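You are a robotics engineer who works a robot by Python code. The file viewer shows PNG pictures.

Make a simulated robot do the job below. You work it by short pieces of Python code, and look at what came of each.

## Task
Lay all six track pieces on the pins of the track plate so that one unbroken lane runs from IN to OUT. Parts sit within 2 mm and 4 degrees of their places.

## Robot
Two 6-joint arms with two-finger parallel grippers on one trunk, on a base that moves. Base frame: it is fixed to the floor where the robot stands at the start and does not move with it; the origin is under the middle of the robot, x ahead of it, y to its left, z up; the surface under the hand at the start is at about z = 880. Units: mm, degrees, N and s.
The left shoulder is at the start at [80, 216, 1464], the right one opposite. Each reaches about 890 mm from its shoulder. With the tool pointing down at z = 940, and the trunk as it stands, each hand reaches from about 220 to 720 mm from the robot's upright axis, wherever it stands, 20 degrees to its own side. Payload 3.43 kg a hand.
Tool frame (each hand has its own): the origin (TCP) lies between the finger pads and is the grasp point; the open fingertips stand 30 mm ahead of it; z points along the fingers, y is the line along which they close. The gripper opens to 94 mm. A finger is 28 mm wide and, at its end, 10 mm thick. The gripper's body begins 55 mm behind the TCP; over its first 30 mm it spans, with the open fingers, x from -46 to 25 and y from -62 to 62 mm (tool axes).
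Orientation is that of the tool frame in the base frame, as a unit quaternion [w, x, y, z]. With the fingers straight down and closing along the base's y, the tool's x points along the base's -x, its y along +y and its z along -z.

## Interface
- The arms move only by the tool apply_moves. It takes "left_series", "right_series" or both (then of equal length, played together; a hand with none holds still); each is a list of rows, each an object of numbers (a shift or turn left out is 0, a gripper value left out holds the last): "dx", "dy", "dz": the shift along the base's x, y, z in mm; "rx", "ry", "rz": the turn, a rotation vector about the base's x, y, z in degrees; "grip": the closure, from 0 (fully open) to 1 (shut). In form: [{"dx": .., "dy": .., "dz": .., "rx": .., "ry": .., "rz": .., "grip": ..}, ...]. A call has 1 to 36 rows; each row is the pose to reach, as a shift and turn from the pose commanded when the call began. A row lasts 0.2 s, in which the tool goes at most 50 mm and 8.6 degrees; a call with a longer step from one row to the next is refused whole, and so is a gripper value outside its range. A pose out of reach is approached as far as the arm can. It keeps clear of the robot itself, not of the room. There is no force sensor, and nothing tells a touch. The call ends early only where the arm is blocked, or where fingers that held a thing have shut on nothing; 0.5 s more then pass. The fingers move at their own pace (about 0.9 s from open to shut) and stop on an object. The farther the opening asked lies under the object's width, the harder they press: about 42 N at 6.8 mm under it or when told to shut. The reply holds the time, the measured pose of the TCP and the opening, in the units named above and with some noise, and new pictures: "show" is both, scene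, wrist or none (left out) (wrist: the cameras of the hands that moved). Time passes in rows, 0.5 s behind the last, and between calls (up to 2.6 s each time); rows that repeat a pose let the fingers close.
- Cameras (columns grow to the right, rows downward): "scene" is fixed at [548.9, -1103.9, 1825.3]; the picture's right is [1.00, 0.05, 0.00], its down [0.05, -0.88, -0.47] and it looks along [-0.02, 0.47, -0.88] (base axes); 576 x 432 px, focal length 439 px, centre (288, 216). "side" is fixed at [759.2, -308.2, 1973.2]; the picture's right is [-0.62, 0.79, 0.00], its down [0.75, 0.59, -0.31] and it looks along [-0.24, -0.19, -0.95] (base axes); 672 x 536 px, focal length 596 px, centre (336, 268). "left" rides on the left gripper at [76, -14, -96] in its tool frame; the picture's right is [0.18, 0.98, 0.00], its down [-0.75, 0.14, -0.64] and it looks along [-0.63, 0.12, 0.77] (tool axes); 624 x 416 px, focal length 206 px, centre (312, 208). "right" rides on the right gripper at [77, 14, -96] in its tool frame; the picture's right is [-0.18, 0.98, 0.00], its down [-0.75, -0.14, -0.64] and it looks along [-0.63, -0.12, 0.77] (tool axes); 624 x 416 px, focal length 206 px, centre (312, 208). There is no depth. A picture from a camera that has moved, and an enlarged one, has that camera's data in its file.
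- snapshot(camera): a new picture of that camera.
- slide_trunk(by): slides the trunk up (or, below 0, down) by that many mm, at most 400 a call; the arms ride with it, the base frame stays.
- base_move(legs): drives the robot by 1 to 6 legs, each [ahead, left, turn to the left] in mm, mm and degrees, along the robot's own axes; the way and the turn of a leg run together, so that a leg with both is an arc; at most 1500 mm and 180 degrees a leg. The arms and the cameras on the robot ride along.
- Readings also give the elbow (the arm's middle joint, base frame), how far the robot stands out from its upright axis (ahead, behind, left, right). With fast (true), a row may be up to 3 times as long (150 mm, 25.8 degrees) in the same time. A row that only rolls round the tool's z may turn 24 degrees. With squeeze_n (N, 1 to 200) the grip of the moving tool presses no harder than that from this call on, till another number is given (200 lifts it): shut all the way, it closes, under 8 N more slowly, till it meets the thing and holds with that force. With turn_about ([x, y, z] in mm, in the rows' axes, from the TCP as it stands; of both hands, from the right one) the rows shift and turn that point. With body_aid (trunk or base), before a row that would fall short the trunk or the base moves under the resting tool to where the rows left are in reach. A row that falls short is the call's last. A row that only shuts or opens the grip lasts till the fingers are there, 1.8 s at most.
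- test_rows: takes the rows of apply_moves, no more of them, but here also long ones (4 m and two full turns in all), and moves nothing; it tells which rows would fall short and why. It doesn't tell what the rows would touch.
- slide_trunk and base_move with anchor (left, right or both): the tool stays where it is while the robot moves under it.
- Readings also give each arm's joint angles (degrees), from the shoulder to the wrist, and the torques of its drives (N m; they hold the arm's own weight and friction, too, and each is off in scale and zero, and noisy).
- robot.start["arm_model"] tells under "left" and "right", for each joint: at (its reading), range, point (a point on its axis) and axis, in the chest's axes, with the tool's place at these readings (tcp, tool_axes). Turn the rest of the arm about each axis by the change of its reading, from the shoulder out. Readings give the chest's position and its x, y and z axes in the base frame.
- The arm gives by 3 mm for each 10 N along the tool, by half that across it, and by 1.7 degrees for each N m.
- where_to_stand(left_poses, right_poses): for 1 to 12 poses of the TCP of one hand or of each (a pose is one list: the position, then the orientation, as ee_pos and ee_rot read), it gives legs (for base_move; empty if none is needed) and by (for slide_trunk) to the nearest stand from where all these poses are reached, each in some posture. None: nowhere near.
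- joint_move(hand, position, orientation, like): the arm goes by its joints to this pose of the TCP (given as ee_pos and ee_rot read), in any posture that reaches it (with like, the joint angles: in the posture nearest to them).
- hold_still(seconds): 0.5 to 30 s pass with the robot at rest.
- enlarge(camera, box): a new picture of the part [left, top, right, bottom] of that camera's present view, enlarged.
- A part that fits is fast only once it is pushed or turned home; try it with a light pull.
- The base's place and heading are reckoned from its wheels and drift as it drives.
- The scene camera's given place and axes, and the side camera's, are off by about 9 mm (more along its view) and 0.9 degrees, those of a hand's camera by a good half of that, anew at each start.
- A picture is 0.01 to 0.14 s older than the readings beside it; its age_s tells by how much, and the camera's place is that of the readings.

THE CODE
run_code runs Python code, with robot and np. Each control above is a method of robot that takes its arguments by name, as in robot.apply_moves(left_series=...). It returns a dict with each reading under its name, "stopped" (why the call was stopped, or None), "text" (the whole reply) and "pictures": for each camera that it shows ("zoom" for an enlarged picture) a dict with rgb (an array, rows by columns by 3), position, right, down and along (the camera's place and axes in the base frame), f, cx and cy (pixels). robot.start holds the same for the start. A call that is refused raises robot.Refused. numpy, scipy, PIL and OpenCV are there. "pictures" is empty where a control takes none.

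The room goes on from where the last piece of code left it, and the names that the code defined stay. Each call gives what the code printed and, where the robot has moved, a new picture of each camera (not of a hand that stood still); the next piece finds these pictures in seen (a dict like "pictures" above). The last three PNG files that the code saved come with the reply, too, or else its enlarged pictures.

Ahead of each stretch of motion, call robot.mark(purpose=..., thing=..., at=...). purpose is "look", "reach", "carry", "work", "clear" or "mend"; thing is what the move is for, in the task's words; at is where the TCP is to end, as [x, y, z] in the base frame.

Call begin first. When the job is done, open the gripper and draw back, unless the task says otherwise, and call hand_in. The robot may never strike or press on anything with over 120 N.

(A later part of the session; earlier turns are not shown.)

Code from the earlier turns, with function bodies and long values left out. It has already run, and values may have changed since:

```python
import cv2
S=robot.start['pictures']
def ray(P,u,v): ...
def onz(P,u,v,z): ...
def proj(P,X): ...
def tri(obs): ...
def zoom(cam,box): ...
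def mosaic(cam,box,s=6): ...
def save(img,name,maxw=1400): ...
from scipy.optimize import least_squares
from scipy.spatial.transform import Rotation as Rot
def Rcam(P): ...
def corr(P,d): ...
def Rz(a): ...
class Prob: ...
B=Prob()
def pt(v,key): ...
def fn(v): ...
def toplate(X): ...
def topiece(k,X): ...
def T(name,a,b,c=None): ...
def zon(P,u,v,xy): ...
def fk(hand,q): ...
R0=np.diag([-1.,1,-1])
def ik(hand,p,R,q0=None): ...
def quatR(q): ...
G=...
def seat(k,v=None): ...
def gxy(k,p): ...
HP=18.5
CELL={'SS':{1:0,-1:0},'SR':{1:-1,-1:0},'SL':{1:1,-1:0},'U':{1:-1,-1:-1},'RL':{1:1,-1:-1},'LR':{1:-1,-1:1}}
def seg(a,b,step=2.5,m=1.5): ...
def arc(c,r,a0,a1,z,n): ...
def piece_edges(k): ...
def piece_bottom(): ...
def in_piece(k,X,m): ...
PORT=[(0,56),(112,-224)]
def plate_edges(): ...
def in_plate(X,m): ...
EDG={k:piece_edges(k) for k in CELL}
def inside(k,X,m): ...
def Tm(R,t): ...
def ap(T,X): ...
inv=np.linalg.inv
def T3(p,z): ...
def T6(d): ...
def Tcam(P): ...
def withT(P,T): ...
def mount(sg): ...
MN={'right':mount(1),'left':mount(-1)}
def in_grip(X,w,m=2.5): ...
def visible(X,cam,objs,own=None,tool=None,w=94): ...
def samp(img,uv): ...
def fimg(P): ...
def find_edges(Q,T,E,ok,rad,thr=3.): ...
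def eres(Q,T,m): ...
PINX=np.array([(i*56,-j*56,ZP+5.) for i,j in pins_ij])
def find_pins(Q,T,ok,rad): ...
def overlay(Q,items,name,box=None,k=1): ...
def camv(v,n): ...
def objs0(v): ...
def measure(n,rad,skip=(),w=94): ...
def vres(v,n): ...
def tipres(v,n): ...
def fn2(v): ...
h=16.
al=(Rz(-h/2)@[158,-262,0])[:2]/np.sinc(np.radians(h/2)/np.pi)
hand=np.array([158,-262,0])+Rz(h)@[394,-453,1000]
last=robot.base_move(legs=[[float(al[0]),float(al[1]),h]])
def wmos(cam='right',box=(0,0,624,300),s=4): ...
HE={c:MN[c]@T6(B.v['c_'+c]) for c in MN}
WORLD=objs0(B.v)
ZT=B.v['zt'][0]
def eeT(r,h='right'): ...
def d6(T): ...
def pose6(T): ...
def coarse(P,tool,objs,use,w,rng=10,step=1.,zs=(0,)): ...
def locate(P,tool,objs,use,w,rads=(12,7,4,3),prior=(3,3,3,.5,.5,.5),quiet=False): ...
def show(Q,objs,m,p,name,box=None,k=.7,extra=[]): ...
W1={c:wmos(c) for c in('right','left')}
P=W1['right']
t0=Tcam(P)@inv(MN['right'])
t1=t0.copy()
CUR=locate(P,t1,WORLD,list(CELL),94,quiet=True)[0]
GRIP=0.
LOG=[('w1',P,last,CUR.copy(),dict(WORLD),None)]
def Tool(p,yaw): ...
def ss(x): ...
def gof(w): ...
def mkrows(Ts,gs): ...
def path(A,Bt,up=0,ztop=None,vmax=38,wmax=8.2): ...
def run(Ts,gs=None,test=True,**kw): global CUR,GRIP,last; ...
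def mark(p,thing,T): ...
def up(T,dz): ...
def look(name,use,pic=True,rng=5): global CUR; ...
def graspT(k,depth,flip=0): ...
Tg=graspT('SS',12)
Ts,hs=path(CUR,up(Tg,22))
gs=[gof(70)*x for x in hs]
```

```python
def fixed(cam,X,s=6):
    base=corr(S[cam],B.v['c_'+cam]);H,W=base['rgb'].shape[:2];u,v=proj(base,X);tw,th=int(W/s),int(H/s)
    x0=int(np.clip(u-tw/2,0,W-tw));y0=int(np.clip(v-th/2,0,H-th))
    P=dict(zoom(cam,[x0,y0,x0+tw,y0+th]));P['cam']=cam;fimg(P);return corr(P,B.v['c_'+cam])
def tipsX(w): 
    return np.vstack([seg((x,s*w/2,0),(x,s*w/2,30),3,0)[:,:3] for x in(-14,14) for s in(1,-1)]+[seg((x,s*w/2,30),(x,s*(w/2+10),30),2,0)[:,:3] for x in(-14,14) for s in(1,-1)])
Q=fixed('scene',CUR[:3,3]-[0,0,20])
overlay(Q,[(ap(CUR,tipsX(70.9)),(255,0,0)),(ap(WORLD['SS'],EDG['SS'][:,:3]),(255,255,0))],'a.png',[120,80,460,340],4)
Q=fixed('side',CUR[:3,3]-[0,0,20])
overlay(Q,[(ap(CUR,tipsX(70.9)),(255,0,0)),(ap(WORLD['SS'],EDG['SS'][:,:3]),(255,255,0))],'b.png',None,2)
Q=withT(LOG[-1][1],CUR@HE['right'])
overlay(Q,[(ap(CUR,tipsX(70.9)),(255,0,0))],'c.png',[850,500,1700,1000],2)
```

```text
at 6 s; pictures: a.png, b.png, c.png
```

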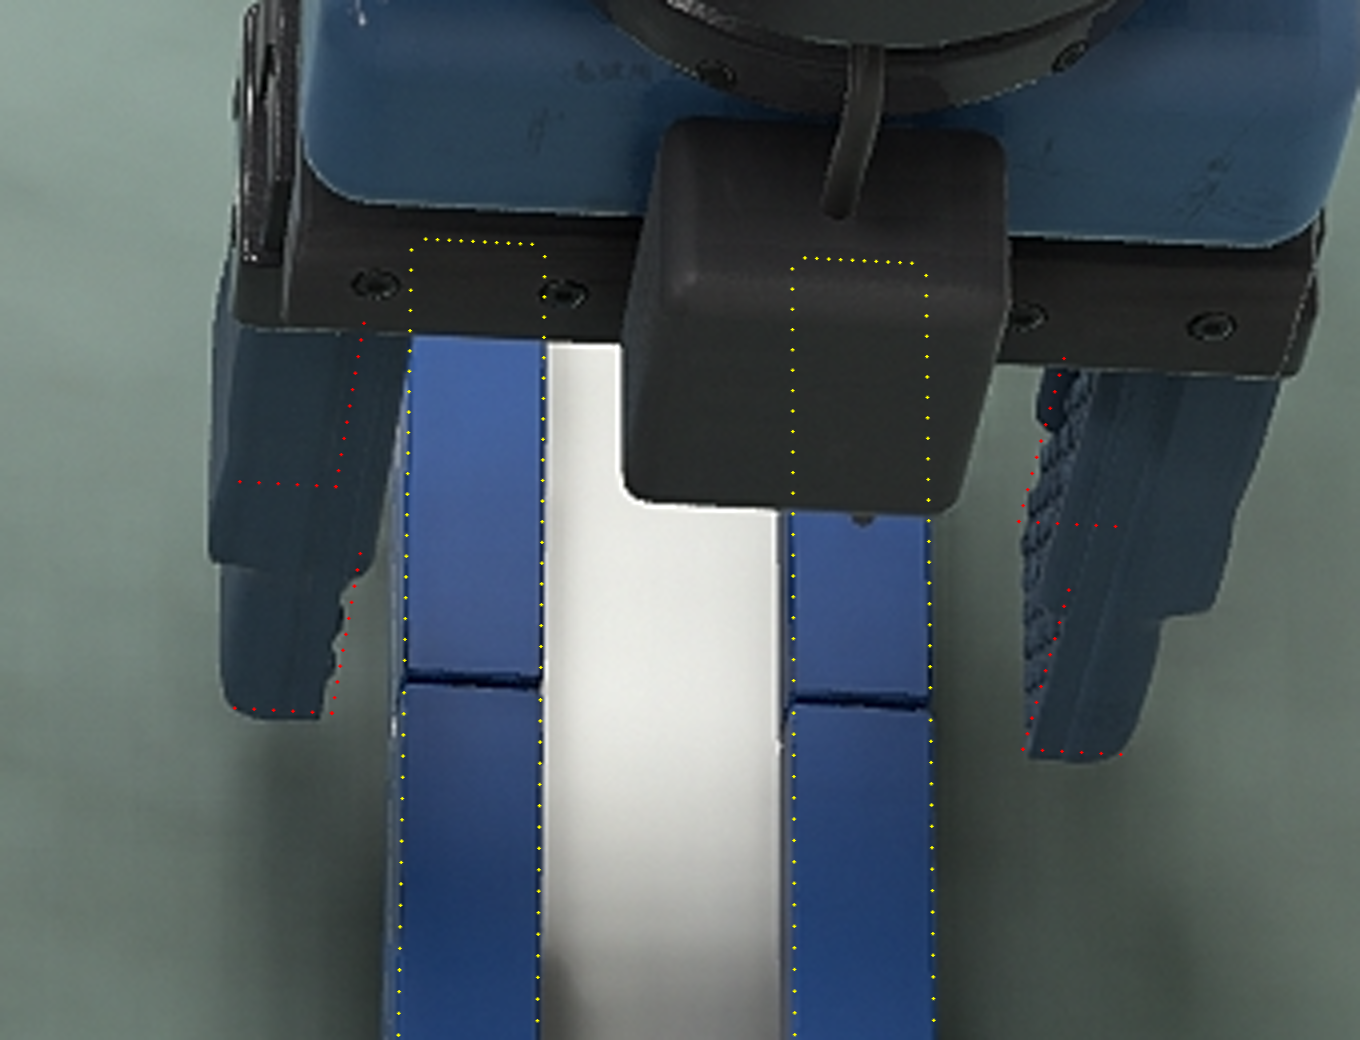

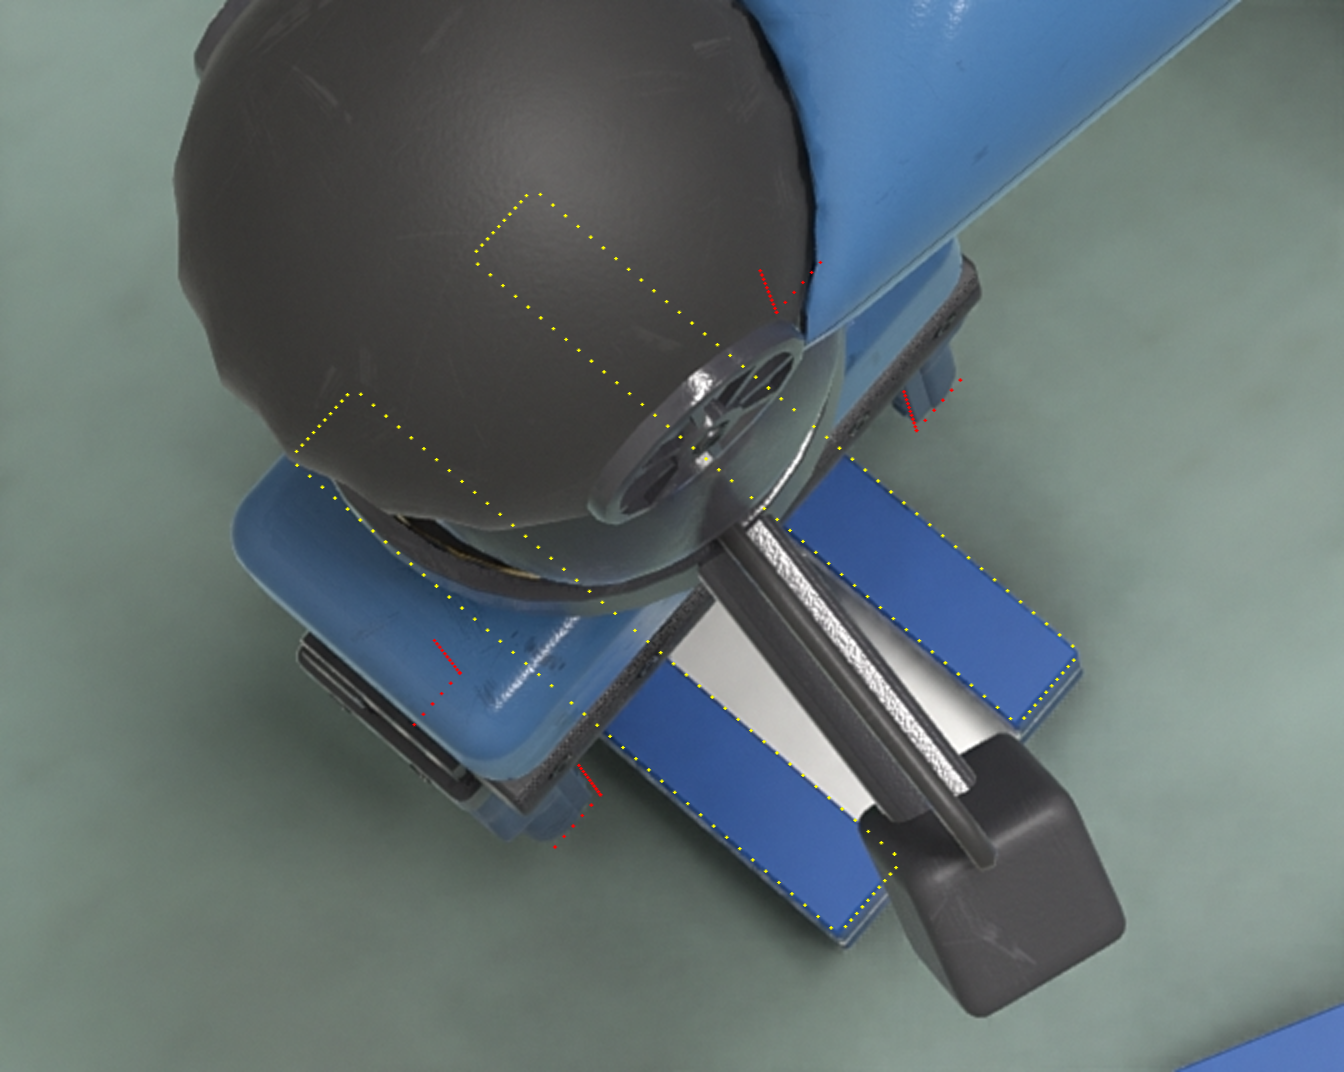

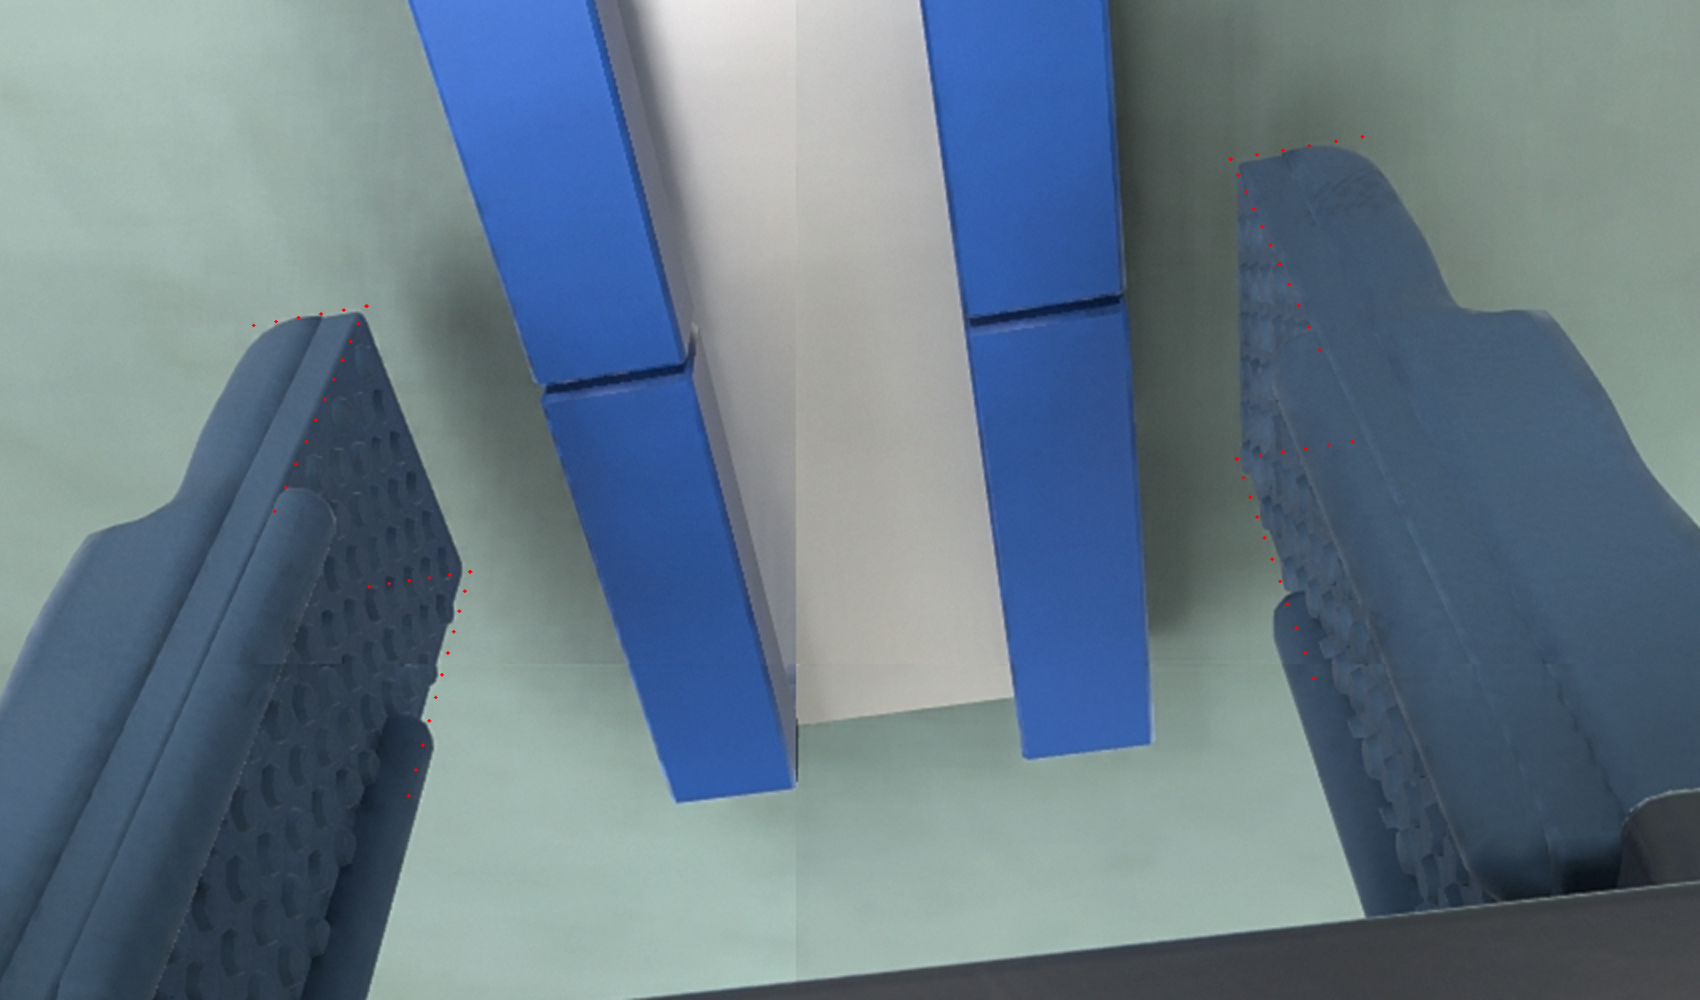

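```python
def lin(A,Bt,fr):
    rv=Rot.from_matrix(Bt[:3,:3]@A[:3,:3].T).as_rotvec()
    return [Tm(Rot.from_rotvec(rv*f).as_matrix()@A[:3,:3],A[:3,3]+f*(Bt[:3,3]-A[:3,3])) for f in fr]
def descend(A,Bt,fr=(.25,.55,.8,.95,1)):
    Ts=lin(A,Bt,[min(1,f*2.5) for f in fr])
    for T,f in zip(Ts,fr): T[2,3]=A[2,3]+f*(Bt[2,3]-A[2,3])
    return Ts
def inhand(P,k,IH0,tool,w,rads=(12,7,4,3),others={}):
    he=HE['right'];Q=withT(P,tool@he);d=np.zeros(6)
    for rad in rads:
        T=tool@IH0@T6(d);O=dict(others);O[k]=T
        m=find_edges(Q,T,EDG[k],visible(ap(T,EDG[k][:,:3]),Q['position'],O,k,tool,w),rad)
        r=least_squares(lambda d:np.r_[eres(Q,tool@IH0@T6(d),m)/1.5,d/np.array([2,2,2,1,1,1])],d,loss='soft_l1' if rad>5 else 'cauchy');d=r.x
    IH=IH0@T6(d)
    print(' in hand: n',len(m),'res',np.median(abs(eres(Q,tool@IH,m))).round(2),'change',d,'tool in piece',pose6(inv(IH)))
    return IH,m
Ts=descend(CUR,Tg)
run(Ts+[Tg],[None]*len(Ts)+[1.])
P=wmos();w=last['right_gripper_width']
Tt,Q,m,p=locate(P,CUR,WORLD,['SR','LR','plate'],w);print(pose6(Tt),pose6(Tt)-pose6(CUR));CUR=Tt
IH,m['SS']=inhand(P,'SS',inv(CUR)@WORLD['SS'],CUR,w)
LOG.append(('SS_grip',P,last,Tt.copy(),dict(WORLD),IH))
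show(Q,{**WORLD,'SS':CUR@IH},m,p,'a.png',[700,100,1800,1000],1.4)
```

```text
6 rows; stopped None t 8.9 aim [ 679.26 -513.82  915.94   -0.      0.    -91.81] ee [ 678.6  -515.9   915.4     0.24   -0.41  -92.27] w 54.6 
 q [25.5, 4.5, 0.0, 94.7, 0.4, -98.9, 82.8] tq [0.0, 9.94, 0.66, 7.56, -0.14, 0.09, 0.06] trunk [-796.0, 44.0]
 fit {'SR': (127, 0.37), 'LR': (44, 0.37), 'plate': (5, 0.69)} pins [] sd [0.04 0.12 0.09 0.05 0.07 0.02]
[ 679.47 -513.63  915.33    0.21   -0.05  -91.84] [ 0.21  0.19 -0.61  0.21 -0.05 -0.02]
 in hand: n 120 res 0.44 change [-0.06  0.95  0.91  3.33  0.02  0.02] tool in piece [-0.14  1.29 34.97 -3.28  0.2  -0.05]
at 9 s; pictures: scene, right, side, a.png
```

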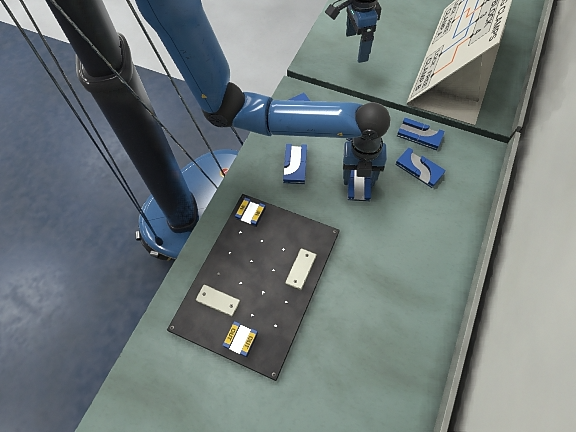

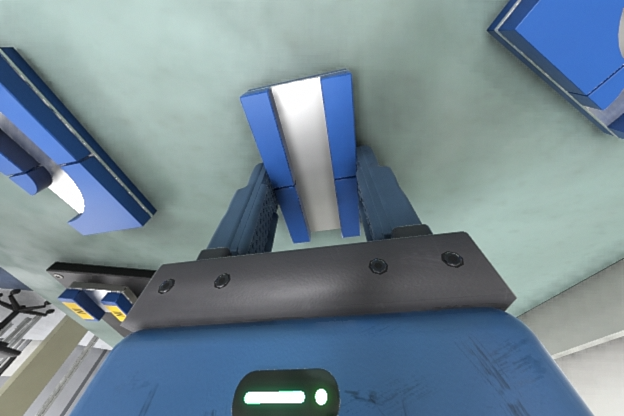

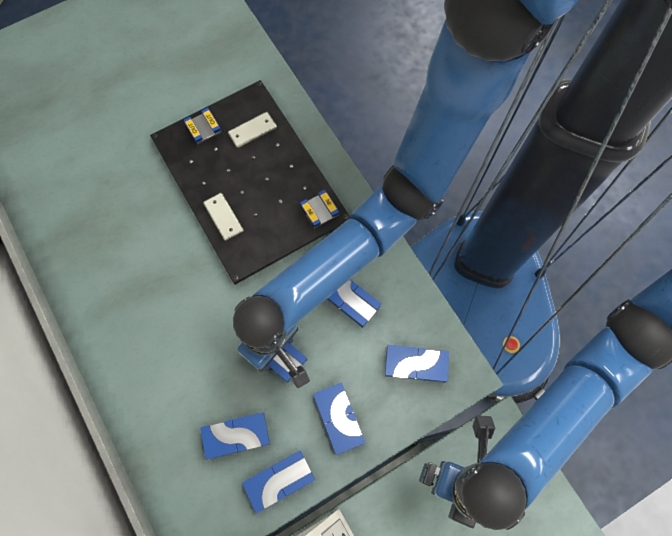

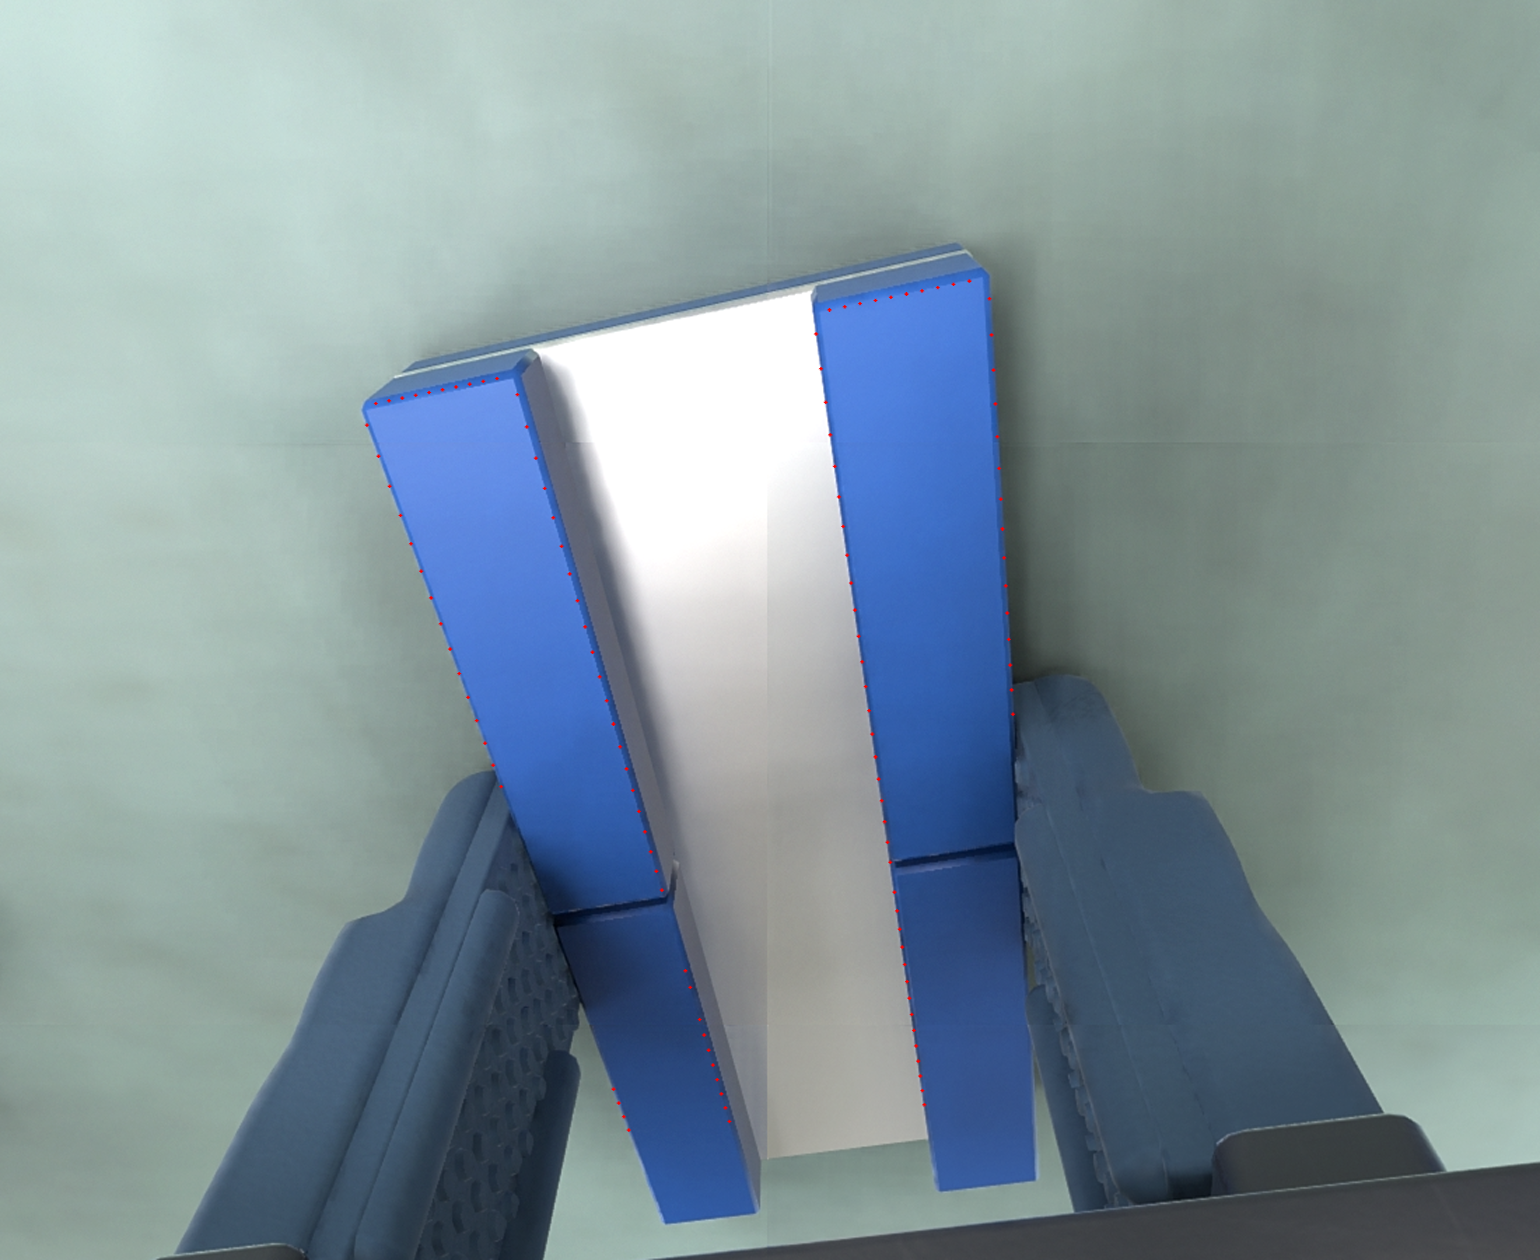

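```python
Pg=P
Q=fixed('scene',CUR[:3,3]-[0,20,20])
overlay(Q,[(ap(CUR@IH,np.vstack([EDG['SS'],piece_bottom()])[:,:3]),(255,0,0)),(ap(WORLD['SS'],np.vstack([EDG['SS'],piece_bottom()])[:,:3]),(255,255,0))],'a.png',[190,120,390,340],6)
P=zoom('right',[10,130,114,199]);save(cv2.resize(P['rgb'],None,fx=2.5,fy=2.5,interpolation=cv2.INTER_CUBIC),'b.png',2000)
P=zoom('right',[475,0,579,69]);save(cv2.resize(P['rgb'],None,fx=2.5,fy=2.5,interpolation=cv2.INTER_CUBIC),'c.png',2000)
```

```text
at 9 s; pictures: a.png, b.png, c.png
```

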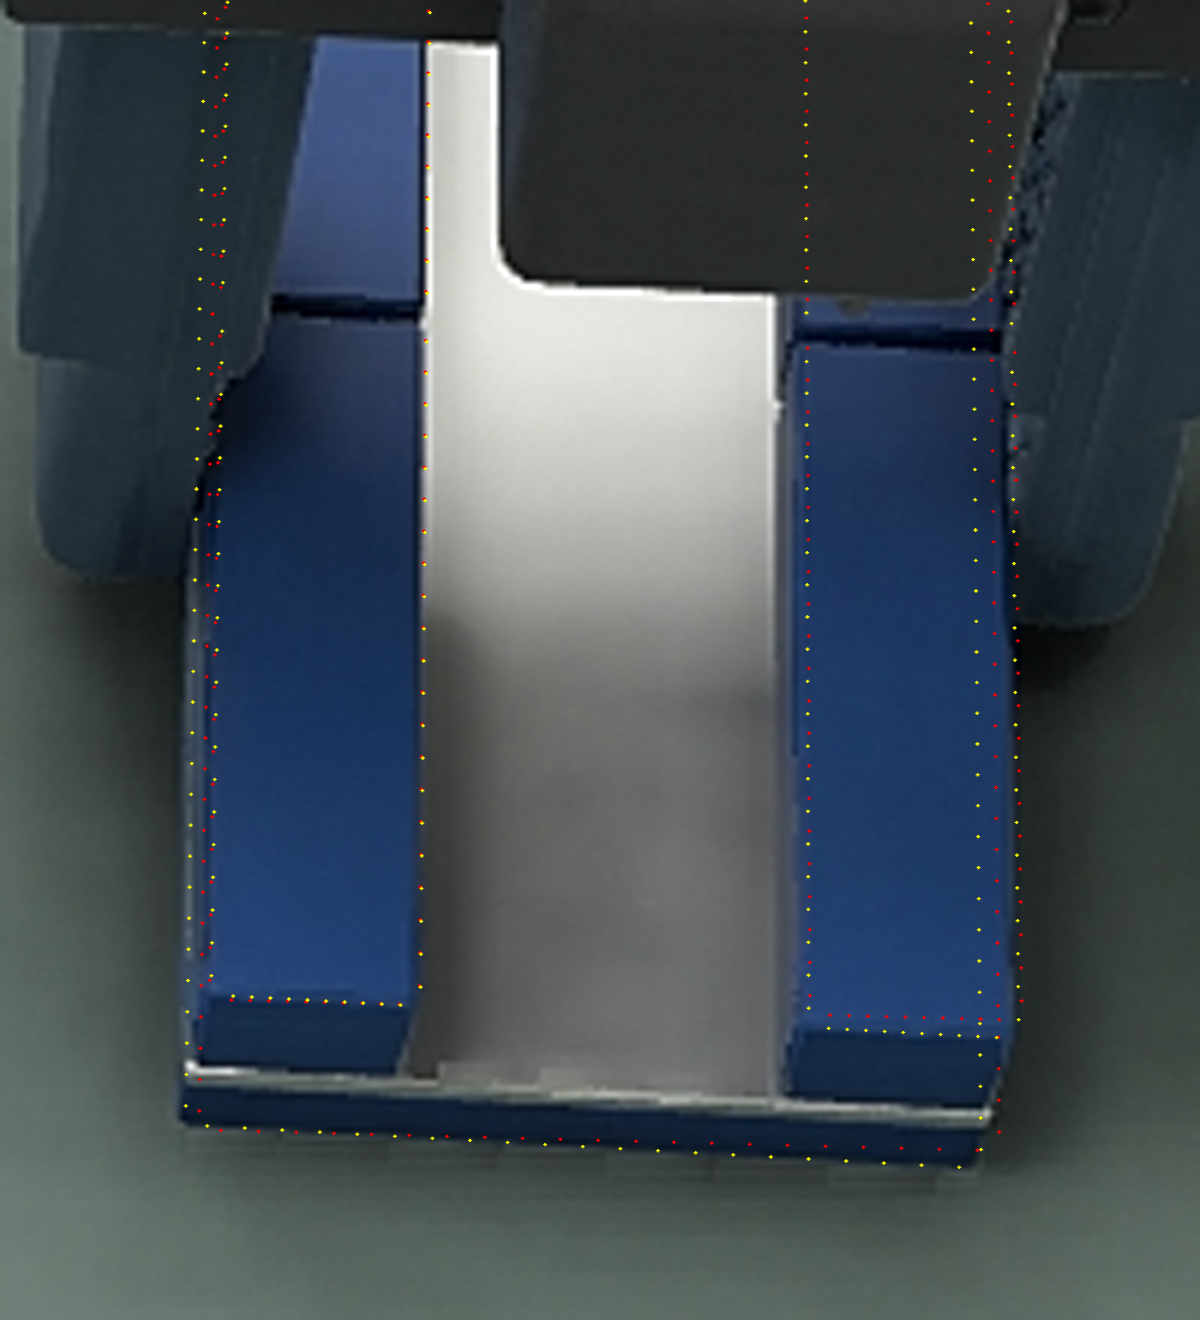

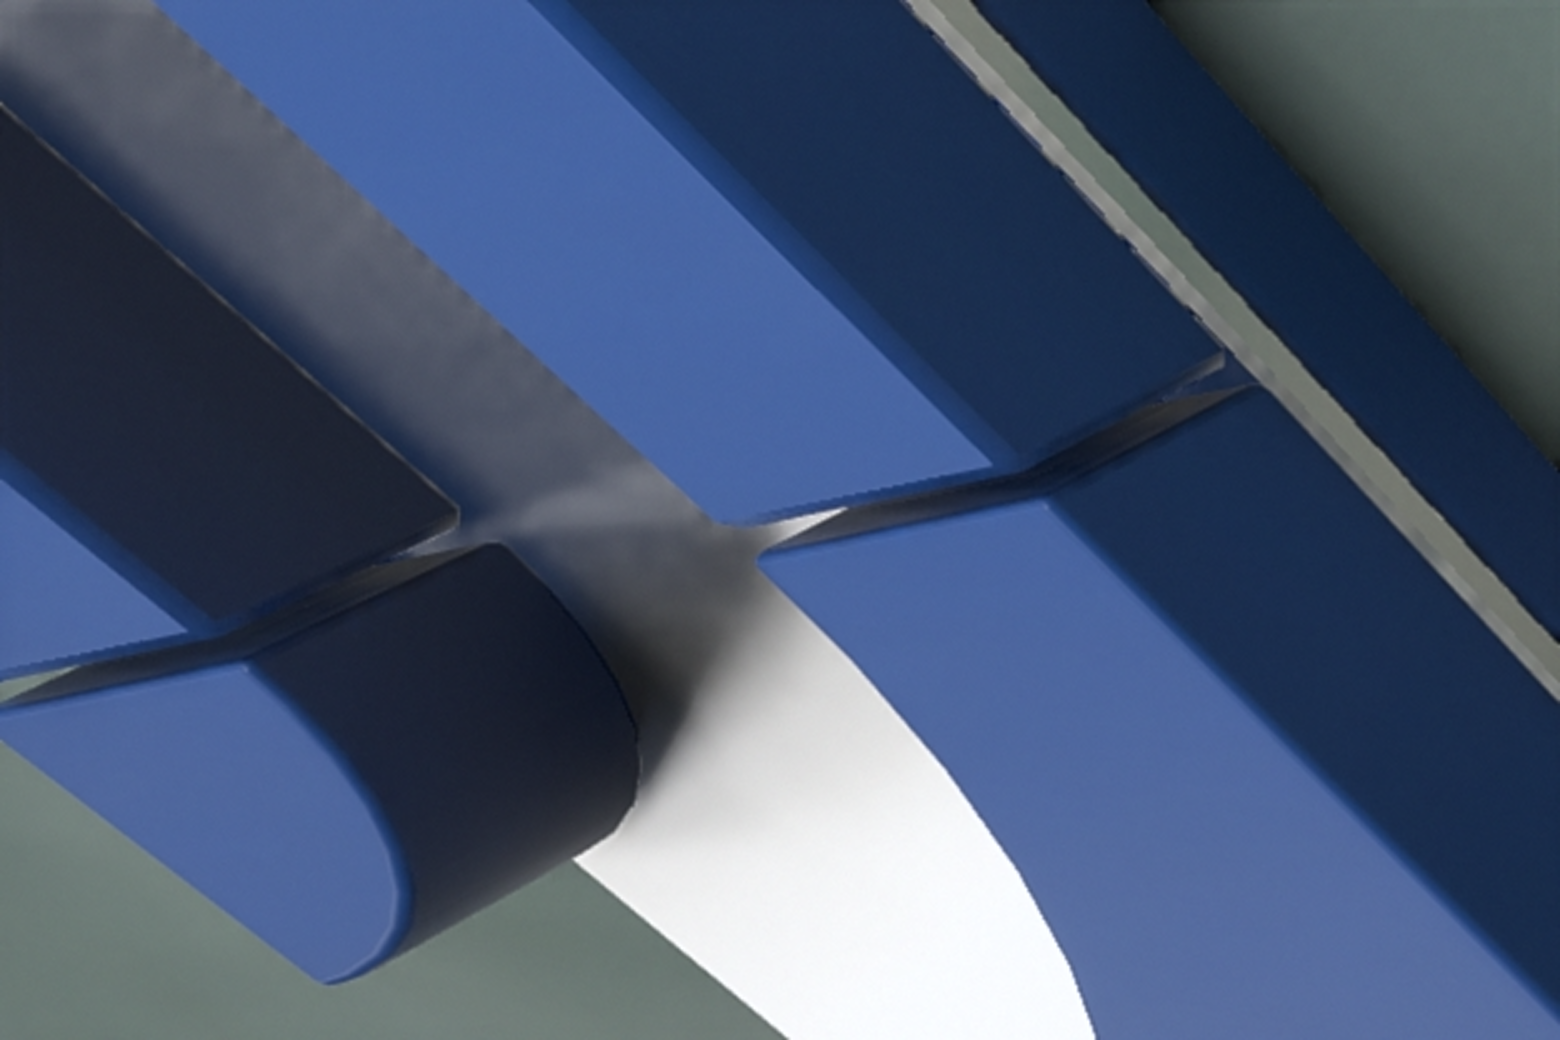

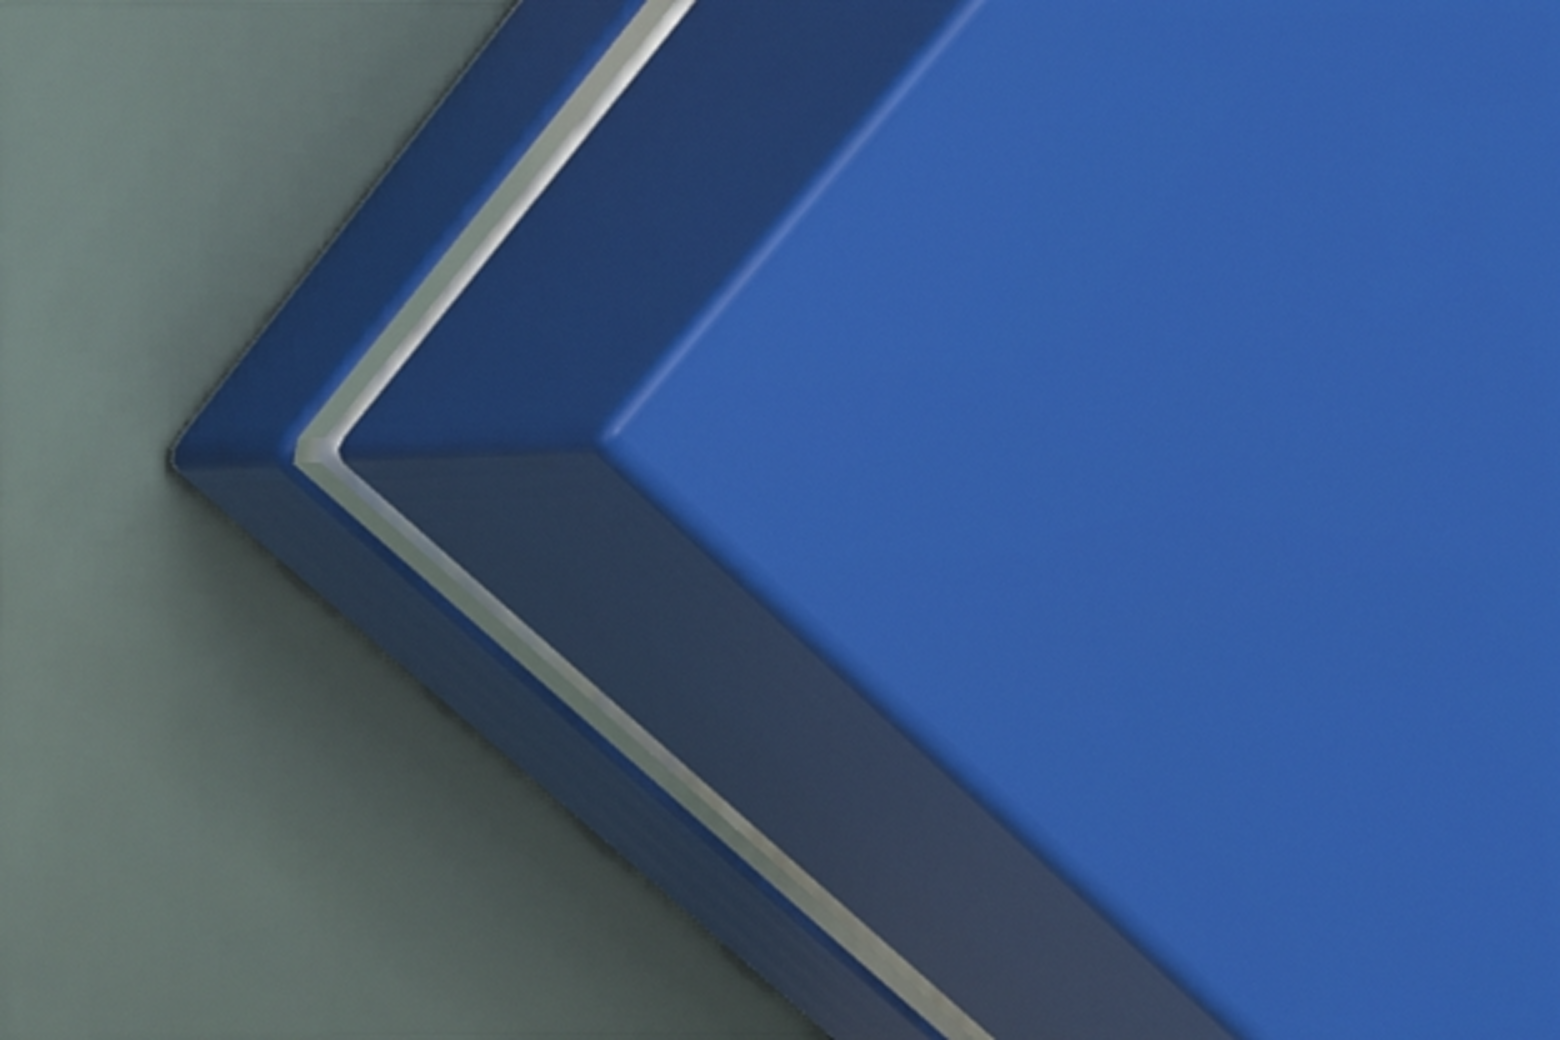

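```python
def oseg(a,b,n,kind,outer,step=2.5,m=1.8):
    E=seg((*a,0),(*b,0),step,m);return np.c_[E[:,:2],E[:,3:5],np.tile([*n,kind,outer],(len(E),1))]
def outline(k):
    E=[];w=27.5;l=55.5
    if k=='plate':
        for cx,cy in PORT:
            for s in(1,-1):
                E+=[oseg((cx+s*w,cy-w),(cx+s*w,cy+w),(s,0),0,0,4),oseg((cx+s*13,cy+w),(cx+s*w,cy+w),(0,1),0,0),oseg((cx+s*13,cy-w),(cx+s*w,cy-w),(0,-1),0,0)]
        return np.vstack(E)
    for su,s in CELL[k].items():
        if s==0:
            for sv in(1,-1):
                E+=[oseg((su*.5,sv*w),(su*l,sv*w),(0,sv),0,1),oseg((su*.5,sv*13),(su*l,sv*13),(0,-sv),0,0),oseg((su*l,sv*13),(su*l,sv*w),(su,0),0,1,1.5)]
        else:
            E+=[oseg((su*.5,-s*w),(su*l,-s*w),(0,-s),1,1),oseg((su*l,-w),(su*l,w),(su,0),1,1,2),oseg((su*41,s*w),(su*l,s*w),(0,s),1,1),oseg((su*.5,s*w),(su*15,s*w),(0,s),1,1)]
            for r,n,sg in((15,9,1),(41,24,-1)):
                a=np.radians(np.linspace(10,80,n));rad=np.c_[su*np.cos(a),-s*np.sin(a)]
                E.append(np.c_[rad*r+[0,28*s],-rad[:,1],rad[:,0],sg*rad,np.full(n,2 if sg>0 else 3),np.zeros(n)])
    return np.vstack(E)
OUT={k:outline(k) for k in list(CELL)+['plate']}
# shape: H, c_straight, c_curve, z floor(curve), z floor(straight), z strip, grow inner arc, grow outer arc
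SH=np.array([18.3,.7,.3,8.,8.6,6.,0,0])
def vedges(k,camloc,sh):
    O=OUT[k];xy,t,n,kind,outer=O[:,:2],O[:,2:4],O[:,4:6],O[:,6],O[:,7]>0
    xy=xy+n*((kind==2)*sh[6]+(kind==3)*sh[7])[:,None]
    c=np.where(kind==0,sh[1],sh[2]);dn=((camloc[:2]-O[:,:2])*n).sum(1);dz=camloc[2]-18
    side=dn>0;low=(~side)&(dn+dz>0)
    ins=np.where(low,0,np.where(side&(kind>0),c*.5,c));z=sh[0]-(c-ins)
    t3=np.c_[t,np.zeros(len(t))]
    top=np.c_[xy-n*ins[:,None],z,t3];s2=dn>.12*dz
    fl=np.c_[xy,np.where(kind==0,sh[4],sh[3]),t3][s2&(k!='plate')];stp=np.c_[xy,np.full(len(t),sh[5]),t3][(dn>.3*dz)&outer]
    return np.vstack([top,fl,stp]),np.r_[np.where(side,.35,np.where(dn>-.02*dz,.3,1.)),np.full(len(fl),.7),np.full(len(stp),.7)]
def in_grip(X,w,m=1.5):
    x,y,z=X[...,0],abs(X[...,1]),X[...,2]
    return ((abs(x)<14+m)&(y>w/2-m)&(y<w/2+11+m)&(z<30+m)&(z>-60))|((abs(x)<14.5+m)&(y>w/2-2-m)&(y<w/2+17+m)&(z<5+m)&(z>-60))|((abs(x)<17+m)&(y<w/2+22)&(z<-38)&(z>-70))
def bodymask(Q,uv):
    k=206.4/Q['f'];u=(uv[:,0]-Q['cx'])*k+312;v=(uv[:,1]-Q['cy'])*k+208
    if Q['cam']=='left': u=624-u
    return (v>263-(u-155)*30/308-3)&(u>150-(v-263)*.55)&(u<468+(v-233)*.85)
def emeas(Q,k,objs,tool,w,rad):
    T=objs[k];cl=ap(inv(T),Q['position']);E,wt=vedges(k,cl,SH);X=ap(T,E[:,:3])
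    ok=visible(X,Q['position'],objs,k,tool,w) if Q['cam'] in MN else visible(X,Q['position'],objs,k)
    if Q['cam'] in MN: ok&=~bodymask(Q,proj(Q,X))
    elif tool is not None: ok&=~hand_hides(X,Q['position'],tool,w)
    m=find_edges(Q,T,E,ok,rad)
    idx=np.array([np.argmin(np.abs(E[:,:3]-x).sum(1)) for x in m[:,:3]],int)
    return np.c_[m,wt[idx],idx],cl
def hand_hides(X,cam,tool,w):
    d=cam-X;d/=np.linalg.norm(d,axis=1,keepdims=True);Qw=X[:,None]+d[:,None]*np.arange(0,420,2.)[None,:,None];Y=ap(inv(tool),Qw)
    x,y,z=Y[...,0],Y[...,1],Y[...,2]
    o=in_grip(Y,w,2.5)|((abs(x)<28)&(abs(y)<62)&(z<-45)&(z>-110))|((x>-50)&(x<0)&(abs(y)<22)&(z<-55)&(z>-135))|((np.hypot(x,y)<50)&(z<-100)&(z>-255))|((x>0)&(x<108)&(abs(y-.19*x)<20)&(z<-85)&(z>-145))
    a=ap(tool,[0,0,-205]);b=np.array(last['right_elbow']);s=np.clip((Qw-a)@(b-a)/((b-a)@(b-a)),0,1)
    o|=np.linalg.norm(Qw-a-s[...,None]*(b-a),axis=-1)<52
    return o.any(1)
VW=[('side',camv(B.v,'side'),94,()),('scene',camv(B.v,'scene'),94,()),('r0',camv(B.v,'r0'),94,()),('l0',camv(B.v,'l0'),94,())]+[(n,withT(P,T@HE['right']),r['right_gripper_width'],('SS',) if n=='SS_grip' else ()) for n,P,r,T,_,_ in LOG]
B2=Prob();B2.add('sh',SH,[.5,.3,.2,.5,.5,.5,.3,.3])
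for k in CELL: B2.add('p_'+k,B.v['p_'+k])
for n,*_ in VW: B2.add('v_'+n,np.zeros(6),[10,10,10,1,1,1])
def O2(v): return {**{k:T3(v['p_'+k],ZT) for k in CELL},'plate':WORLD['plate']}
for rad in(4,2.5):
    MM={}
    for n,Q0,w,skip in VW:
        Q=corr(Q0,B2.v['v_'+n]);O=O2(B2.v);tool=Tcam(Q)@inv(HE[Q['cam']]) if Q['cam'] in MN else None
        MM[n]=({k:emeas(Q,k,O,tool,w,rad) for k in O if k not in skip},find_pins(Q,O['plate'],visible(ap(O['plate'],PINX),Q['position'],O,None,tool,w)&(n in('side','scene','r0')),rad))
    def f3(v,split=False):
        O=O2(v);R={}
        for n,Q0,w,skip in VW:
            Q=corr(Q0,v['v_'+n]);ms,p=MM[n];rr=[]
            for k,(m,cl) in ms.items():
                if len(m):
                    mm=m.copy();mm[:,:3]=vedges(k,cl,v['sh'])[0][m[:,8].astype(int),:3];rr.append(eres(Q,O[k],mm)*m[:,7]*2)
            R[n]=np.concatenate(rr+[(proj(Q,ap(O['plate'],p[:,:3]))-p[:,3:5]).ravel()/.2])
        return R if split else np.concatenate(list(R.values()))
    B2.solve(f3,loss='cauchy',max_nfev=25);SH=B2.v['sh']
for k in B2.v: print(k,B2.v[k],B2.sd[k])
print({n:round(float(np.median(abs(r))/2),2) for n,r in f3(B2.v,True).items()})
```

```text
sh [18.48  0.39  0.22  7.84  7.92  5.75  0.12  0.18] [0.06 0.01 0.02 0.06 0.06 0.06 0.01 0.01]
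p_SS [ 679.5  -513.57  -91.79] [0.06 0.07 0.02]
p_SR [ 515.46 -468.38  -91.38] [0.05 0.05 0.02]
p_SL [ 846.18 -363.62  -23.46] [0.09 0.09 0.02]
p_U [ 700.45 -347.44 -120.25] [0.08 0.08 0.02]
p_RL [ 537.57 -296.1   -57.76] [0.08 0.07 0.02]
p_LR [ 835.52 -471.31  -38.49] [0.08 0.09 0.02]
v_side [ 2.57 -2.14 -0.85 -0.11 -0.12  0.04] [0.61 0.42 0.17 0.02 0.03 0.01]
v_scene [ 0.58 -0.64 -1.11 -0.03 -0.03  0.01] [0.25 0.27 0.2  0.01 0.01 0.01]
v_r0 [ 0.38 -0.33 -0.19 -0.04 -0.01 -0.02] [0.08 0.12 0.06 0.02 0.01 0.01]
v_l0 [ 1.16  0.86 -0.36  0.07 -0.02  0.05] [0.12 0.14 0.12 0.01 0.01 0.01]
v_w1 [ 0.56 -0.28  0.09 -0.11 -0.02 -0.01] [0.12 0.17 0.15 0.05 0.03 0.02]
v_SS_hover [-0.1   0.05 -0.37  0.03  0.02  0.07] [0.08 0.08 0.07 0.02 0.01 0.01]
v_SS_grip [-0.66  0.31 -0.35  0.07  0.13  0.11] [0.09 0.08 0.07 0.02 0.01 0.01]
{'side': 0.18, 'scene': 0.11, 'r0': 0.2, 'l0': 0.12, 'w1': 0.15, 'SS_hover': 0.21, 'SS_grip': 0.22}
at 9 s; pictures: none, as the robot has not moved
```

```python
WORLD=O2(B2.v)
FIX={n:Tcam(corr(Q0,B2.v['v_'+n])) for n,Q0,_,_ in VW if n in('side','scene')}
def fixed(cam,X,s=6):
    base=withT(S[cam],FIX[cam]);H,W=base['rgb'].shape[:2];u,v=proj(base,X);tw,th=int(W/s),int(H/s)
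    x0=int(np.clip(u-tw/2,0,W-tw));y0=int(np.clip(v-th/2,0,H-th))
    P=dict(zoom(cam,[x0,y0,x0+tw,y0+th]));P['cam']=cam;fimg(P);return withT(P,FIX[cam])
def shoot(X): return {'w':wmos(),'scene':fixed('scene',X),'side':fixed('side',X)}
def solve(V,tool,use,free={},held=None,IH0=None,rads=(10,6,3.5,2.5),ihs=(1,1,1,1,1,1),w=None):
    """tool pose; held piece in the hand; 'free' pieces with prior sigmas"""
    he=HE['right'];w=last['right_gripper_width'] if w is None else w
    pr=Prob();pr.add('t',np.zeros(6),[3,3,3,.5,.5,.5])
    if held: pr.add('ih',np.zeros(6),ihs)
    for k,sg in free.items(): pr.add(k,np.zeros(6),sg)
    def state(v):
        Tt=tool@T6(v['t']);O=dict(WORLD)
        for k in free: O[k]=WORLD[k]@T6(v[k])
        if held: O[held]=Tt@IH0@T6(v['ih'])
        return Tt,O,{**V,'w':withT(V['w'],Tt@he)}
    mov=list(free)+([held] if held else [])
    for rad in rads:
        Tt,O,Qs=state(pr.v);M={}
        for n,Q in Qs.items():
            for k in (list(dict.fromkeys(list(use)+mov)) if n=='w' else mov):
                m=emeas(Q,k,O,Tt,w,rad if n=='w' else min(rad,4))[0]
                if len(m): M[n,k]=m
        X=ap(O['plate'],PINX);ok=np.full(12,'plate' in use)
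        for dx,dy in((3,0),(-3,0),(0,3),(0,-3)): ok&=visible(X+[dx,dy,-1],Qs['w']['position'],O,None,Tt,w)&~bodymask(Qs['w'],proj(Qs['w'],X+[dx,dy,-1]))
        p=find_pins(Qs['w'],O['plate'],ok,rad)
        def f(v):
            Tt,O,Qs=state(v)
            return np.concatenate([eres(Qs[n],O[k],m)*m[:,7]*(.4 if k=='plate' else 1) for (n,k),m in M.items()]+[(proj(Qs['w'],ap(O['plate'],p[:,:3]))-p[:,3:5]).ravel()/.3])
        pr.solve(f,loss='soft_l1' if rad>5 else 'cauchy')
    Tt,O,Qs=state(pr.v)
    print(' fit',{n+':'+k:(len(m),round(float(np.median(abs(eres(Qs[n],O[k],m)))),2)) for (n,k),m in M.items()},'pins',np.round(np.linalg.norm(proj(Qs['w'],ap(O['plate'],p[:,:3]))-p[:,3:5],axis=1),1))
    for k in pr.v: print('  ',k,pr.v[k],'sd',pr.sd[k])
    return dict(T=Tt,O=O,Q=Qs,M=M,p=p,IH=inv(Tt)@O[held] if held else None)
def pics(R,box=[400,0,2100,1100],k=1.,extra=[]):
    for n,name in(('scene','b.png'),('side','c.png'),('w','a.png')):
        it=[(ap(R['O'][kk],m[:,:3]),(255,0,0)) for (nn,kk),m in R['M'].items() if nn==n]+extra
        if n=='w': overlay(R['Q'][n],it+[(ap(WORLD['plate'],arc(X,3,0,315,15.5,8)[:,:3]),(0,255,0)) for X in R['p'][:,:3]],name,box,k)
        else: overlay(R['Q'][n],it,name,None,1.6)
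V=shoot(WORLD['SS'][:3,3])
R=solve(V,CUR,['SR','LR','plate'],held='SS',IH0=inv(CUR)@WORLD['SS'])
CUR=R['T'];IH=R['IH'];print('moved on table',d6(inv(WORLD['SS'])@R['O']['SS']),'tool in piece',pose6(inv(IH)),'tool',pose6(CUR))
R_=solve({'w':V['w']},CUR,['SR','LR','plate'],held='SS',IH0=IH)
```

```text
fit {'w:SR': (224, 0.33), 'w:LR': (116, 0.33), 'w:plate': (14, 1.05), 'w:SS': (166, 0.37), 'scene:SS': (140, 0.57), 'side:SS': (31, 0.24)} pins []
   t [ 0.19 -0.4  -0.4  -0.19  0.02 -0.  ] sd [0.02 0.04 0.03 0.01 0.03 0.01]
   ih [ 0.04 -0.03 -0.29  0.35  0.17 -0.04] sd [0.05 0.06 0.1  0.25 0.13 0.04]
moved on table [-0.16 -0.31  0.11  0.53  0.19 -0.04] tool in piece [-0.09  0.22 36.18 -0.3   0.04 -0.  ] tool [ 679.07 -513.43  915.73    0.22   -0.24  -91.84]
 fit {'w:SR': (224, 0.35), 'w:LR': (116, 0.3), 'w:plate': (14, 1.1), 'w:SS': (166, 0.28)} pins []
   t [-0.01  0.05  0.01  0.01  0.01  0.  ] sd [0.02 0.06 0.03 0.02 0.03 0.01]
   ih [ 0.    0.15  0.21  0.55 -0.09  0.04] sd [0.06 0.1  0.21 0.34 0.22 0.06]
at 9 s; pictures: 169_zoom.png, 170_zoom.png, 171_zoom.png
```

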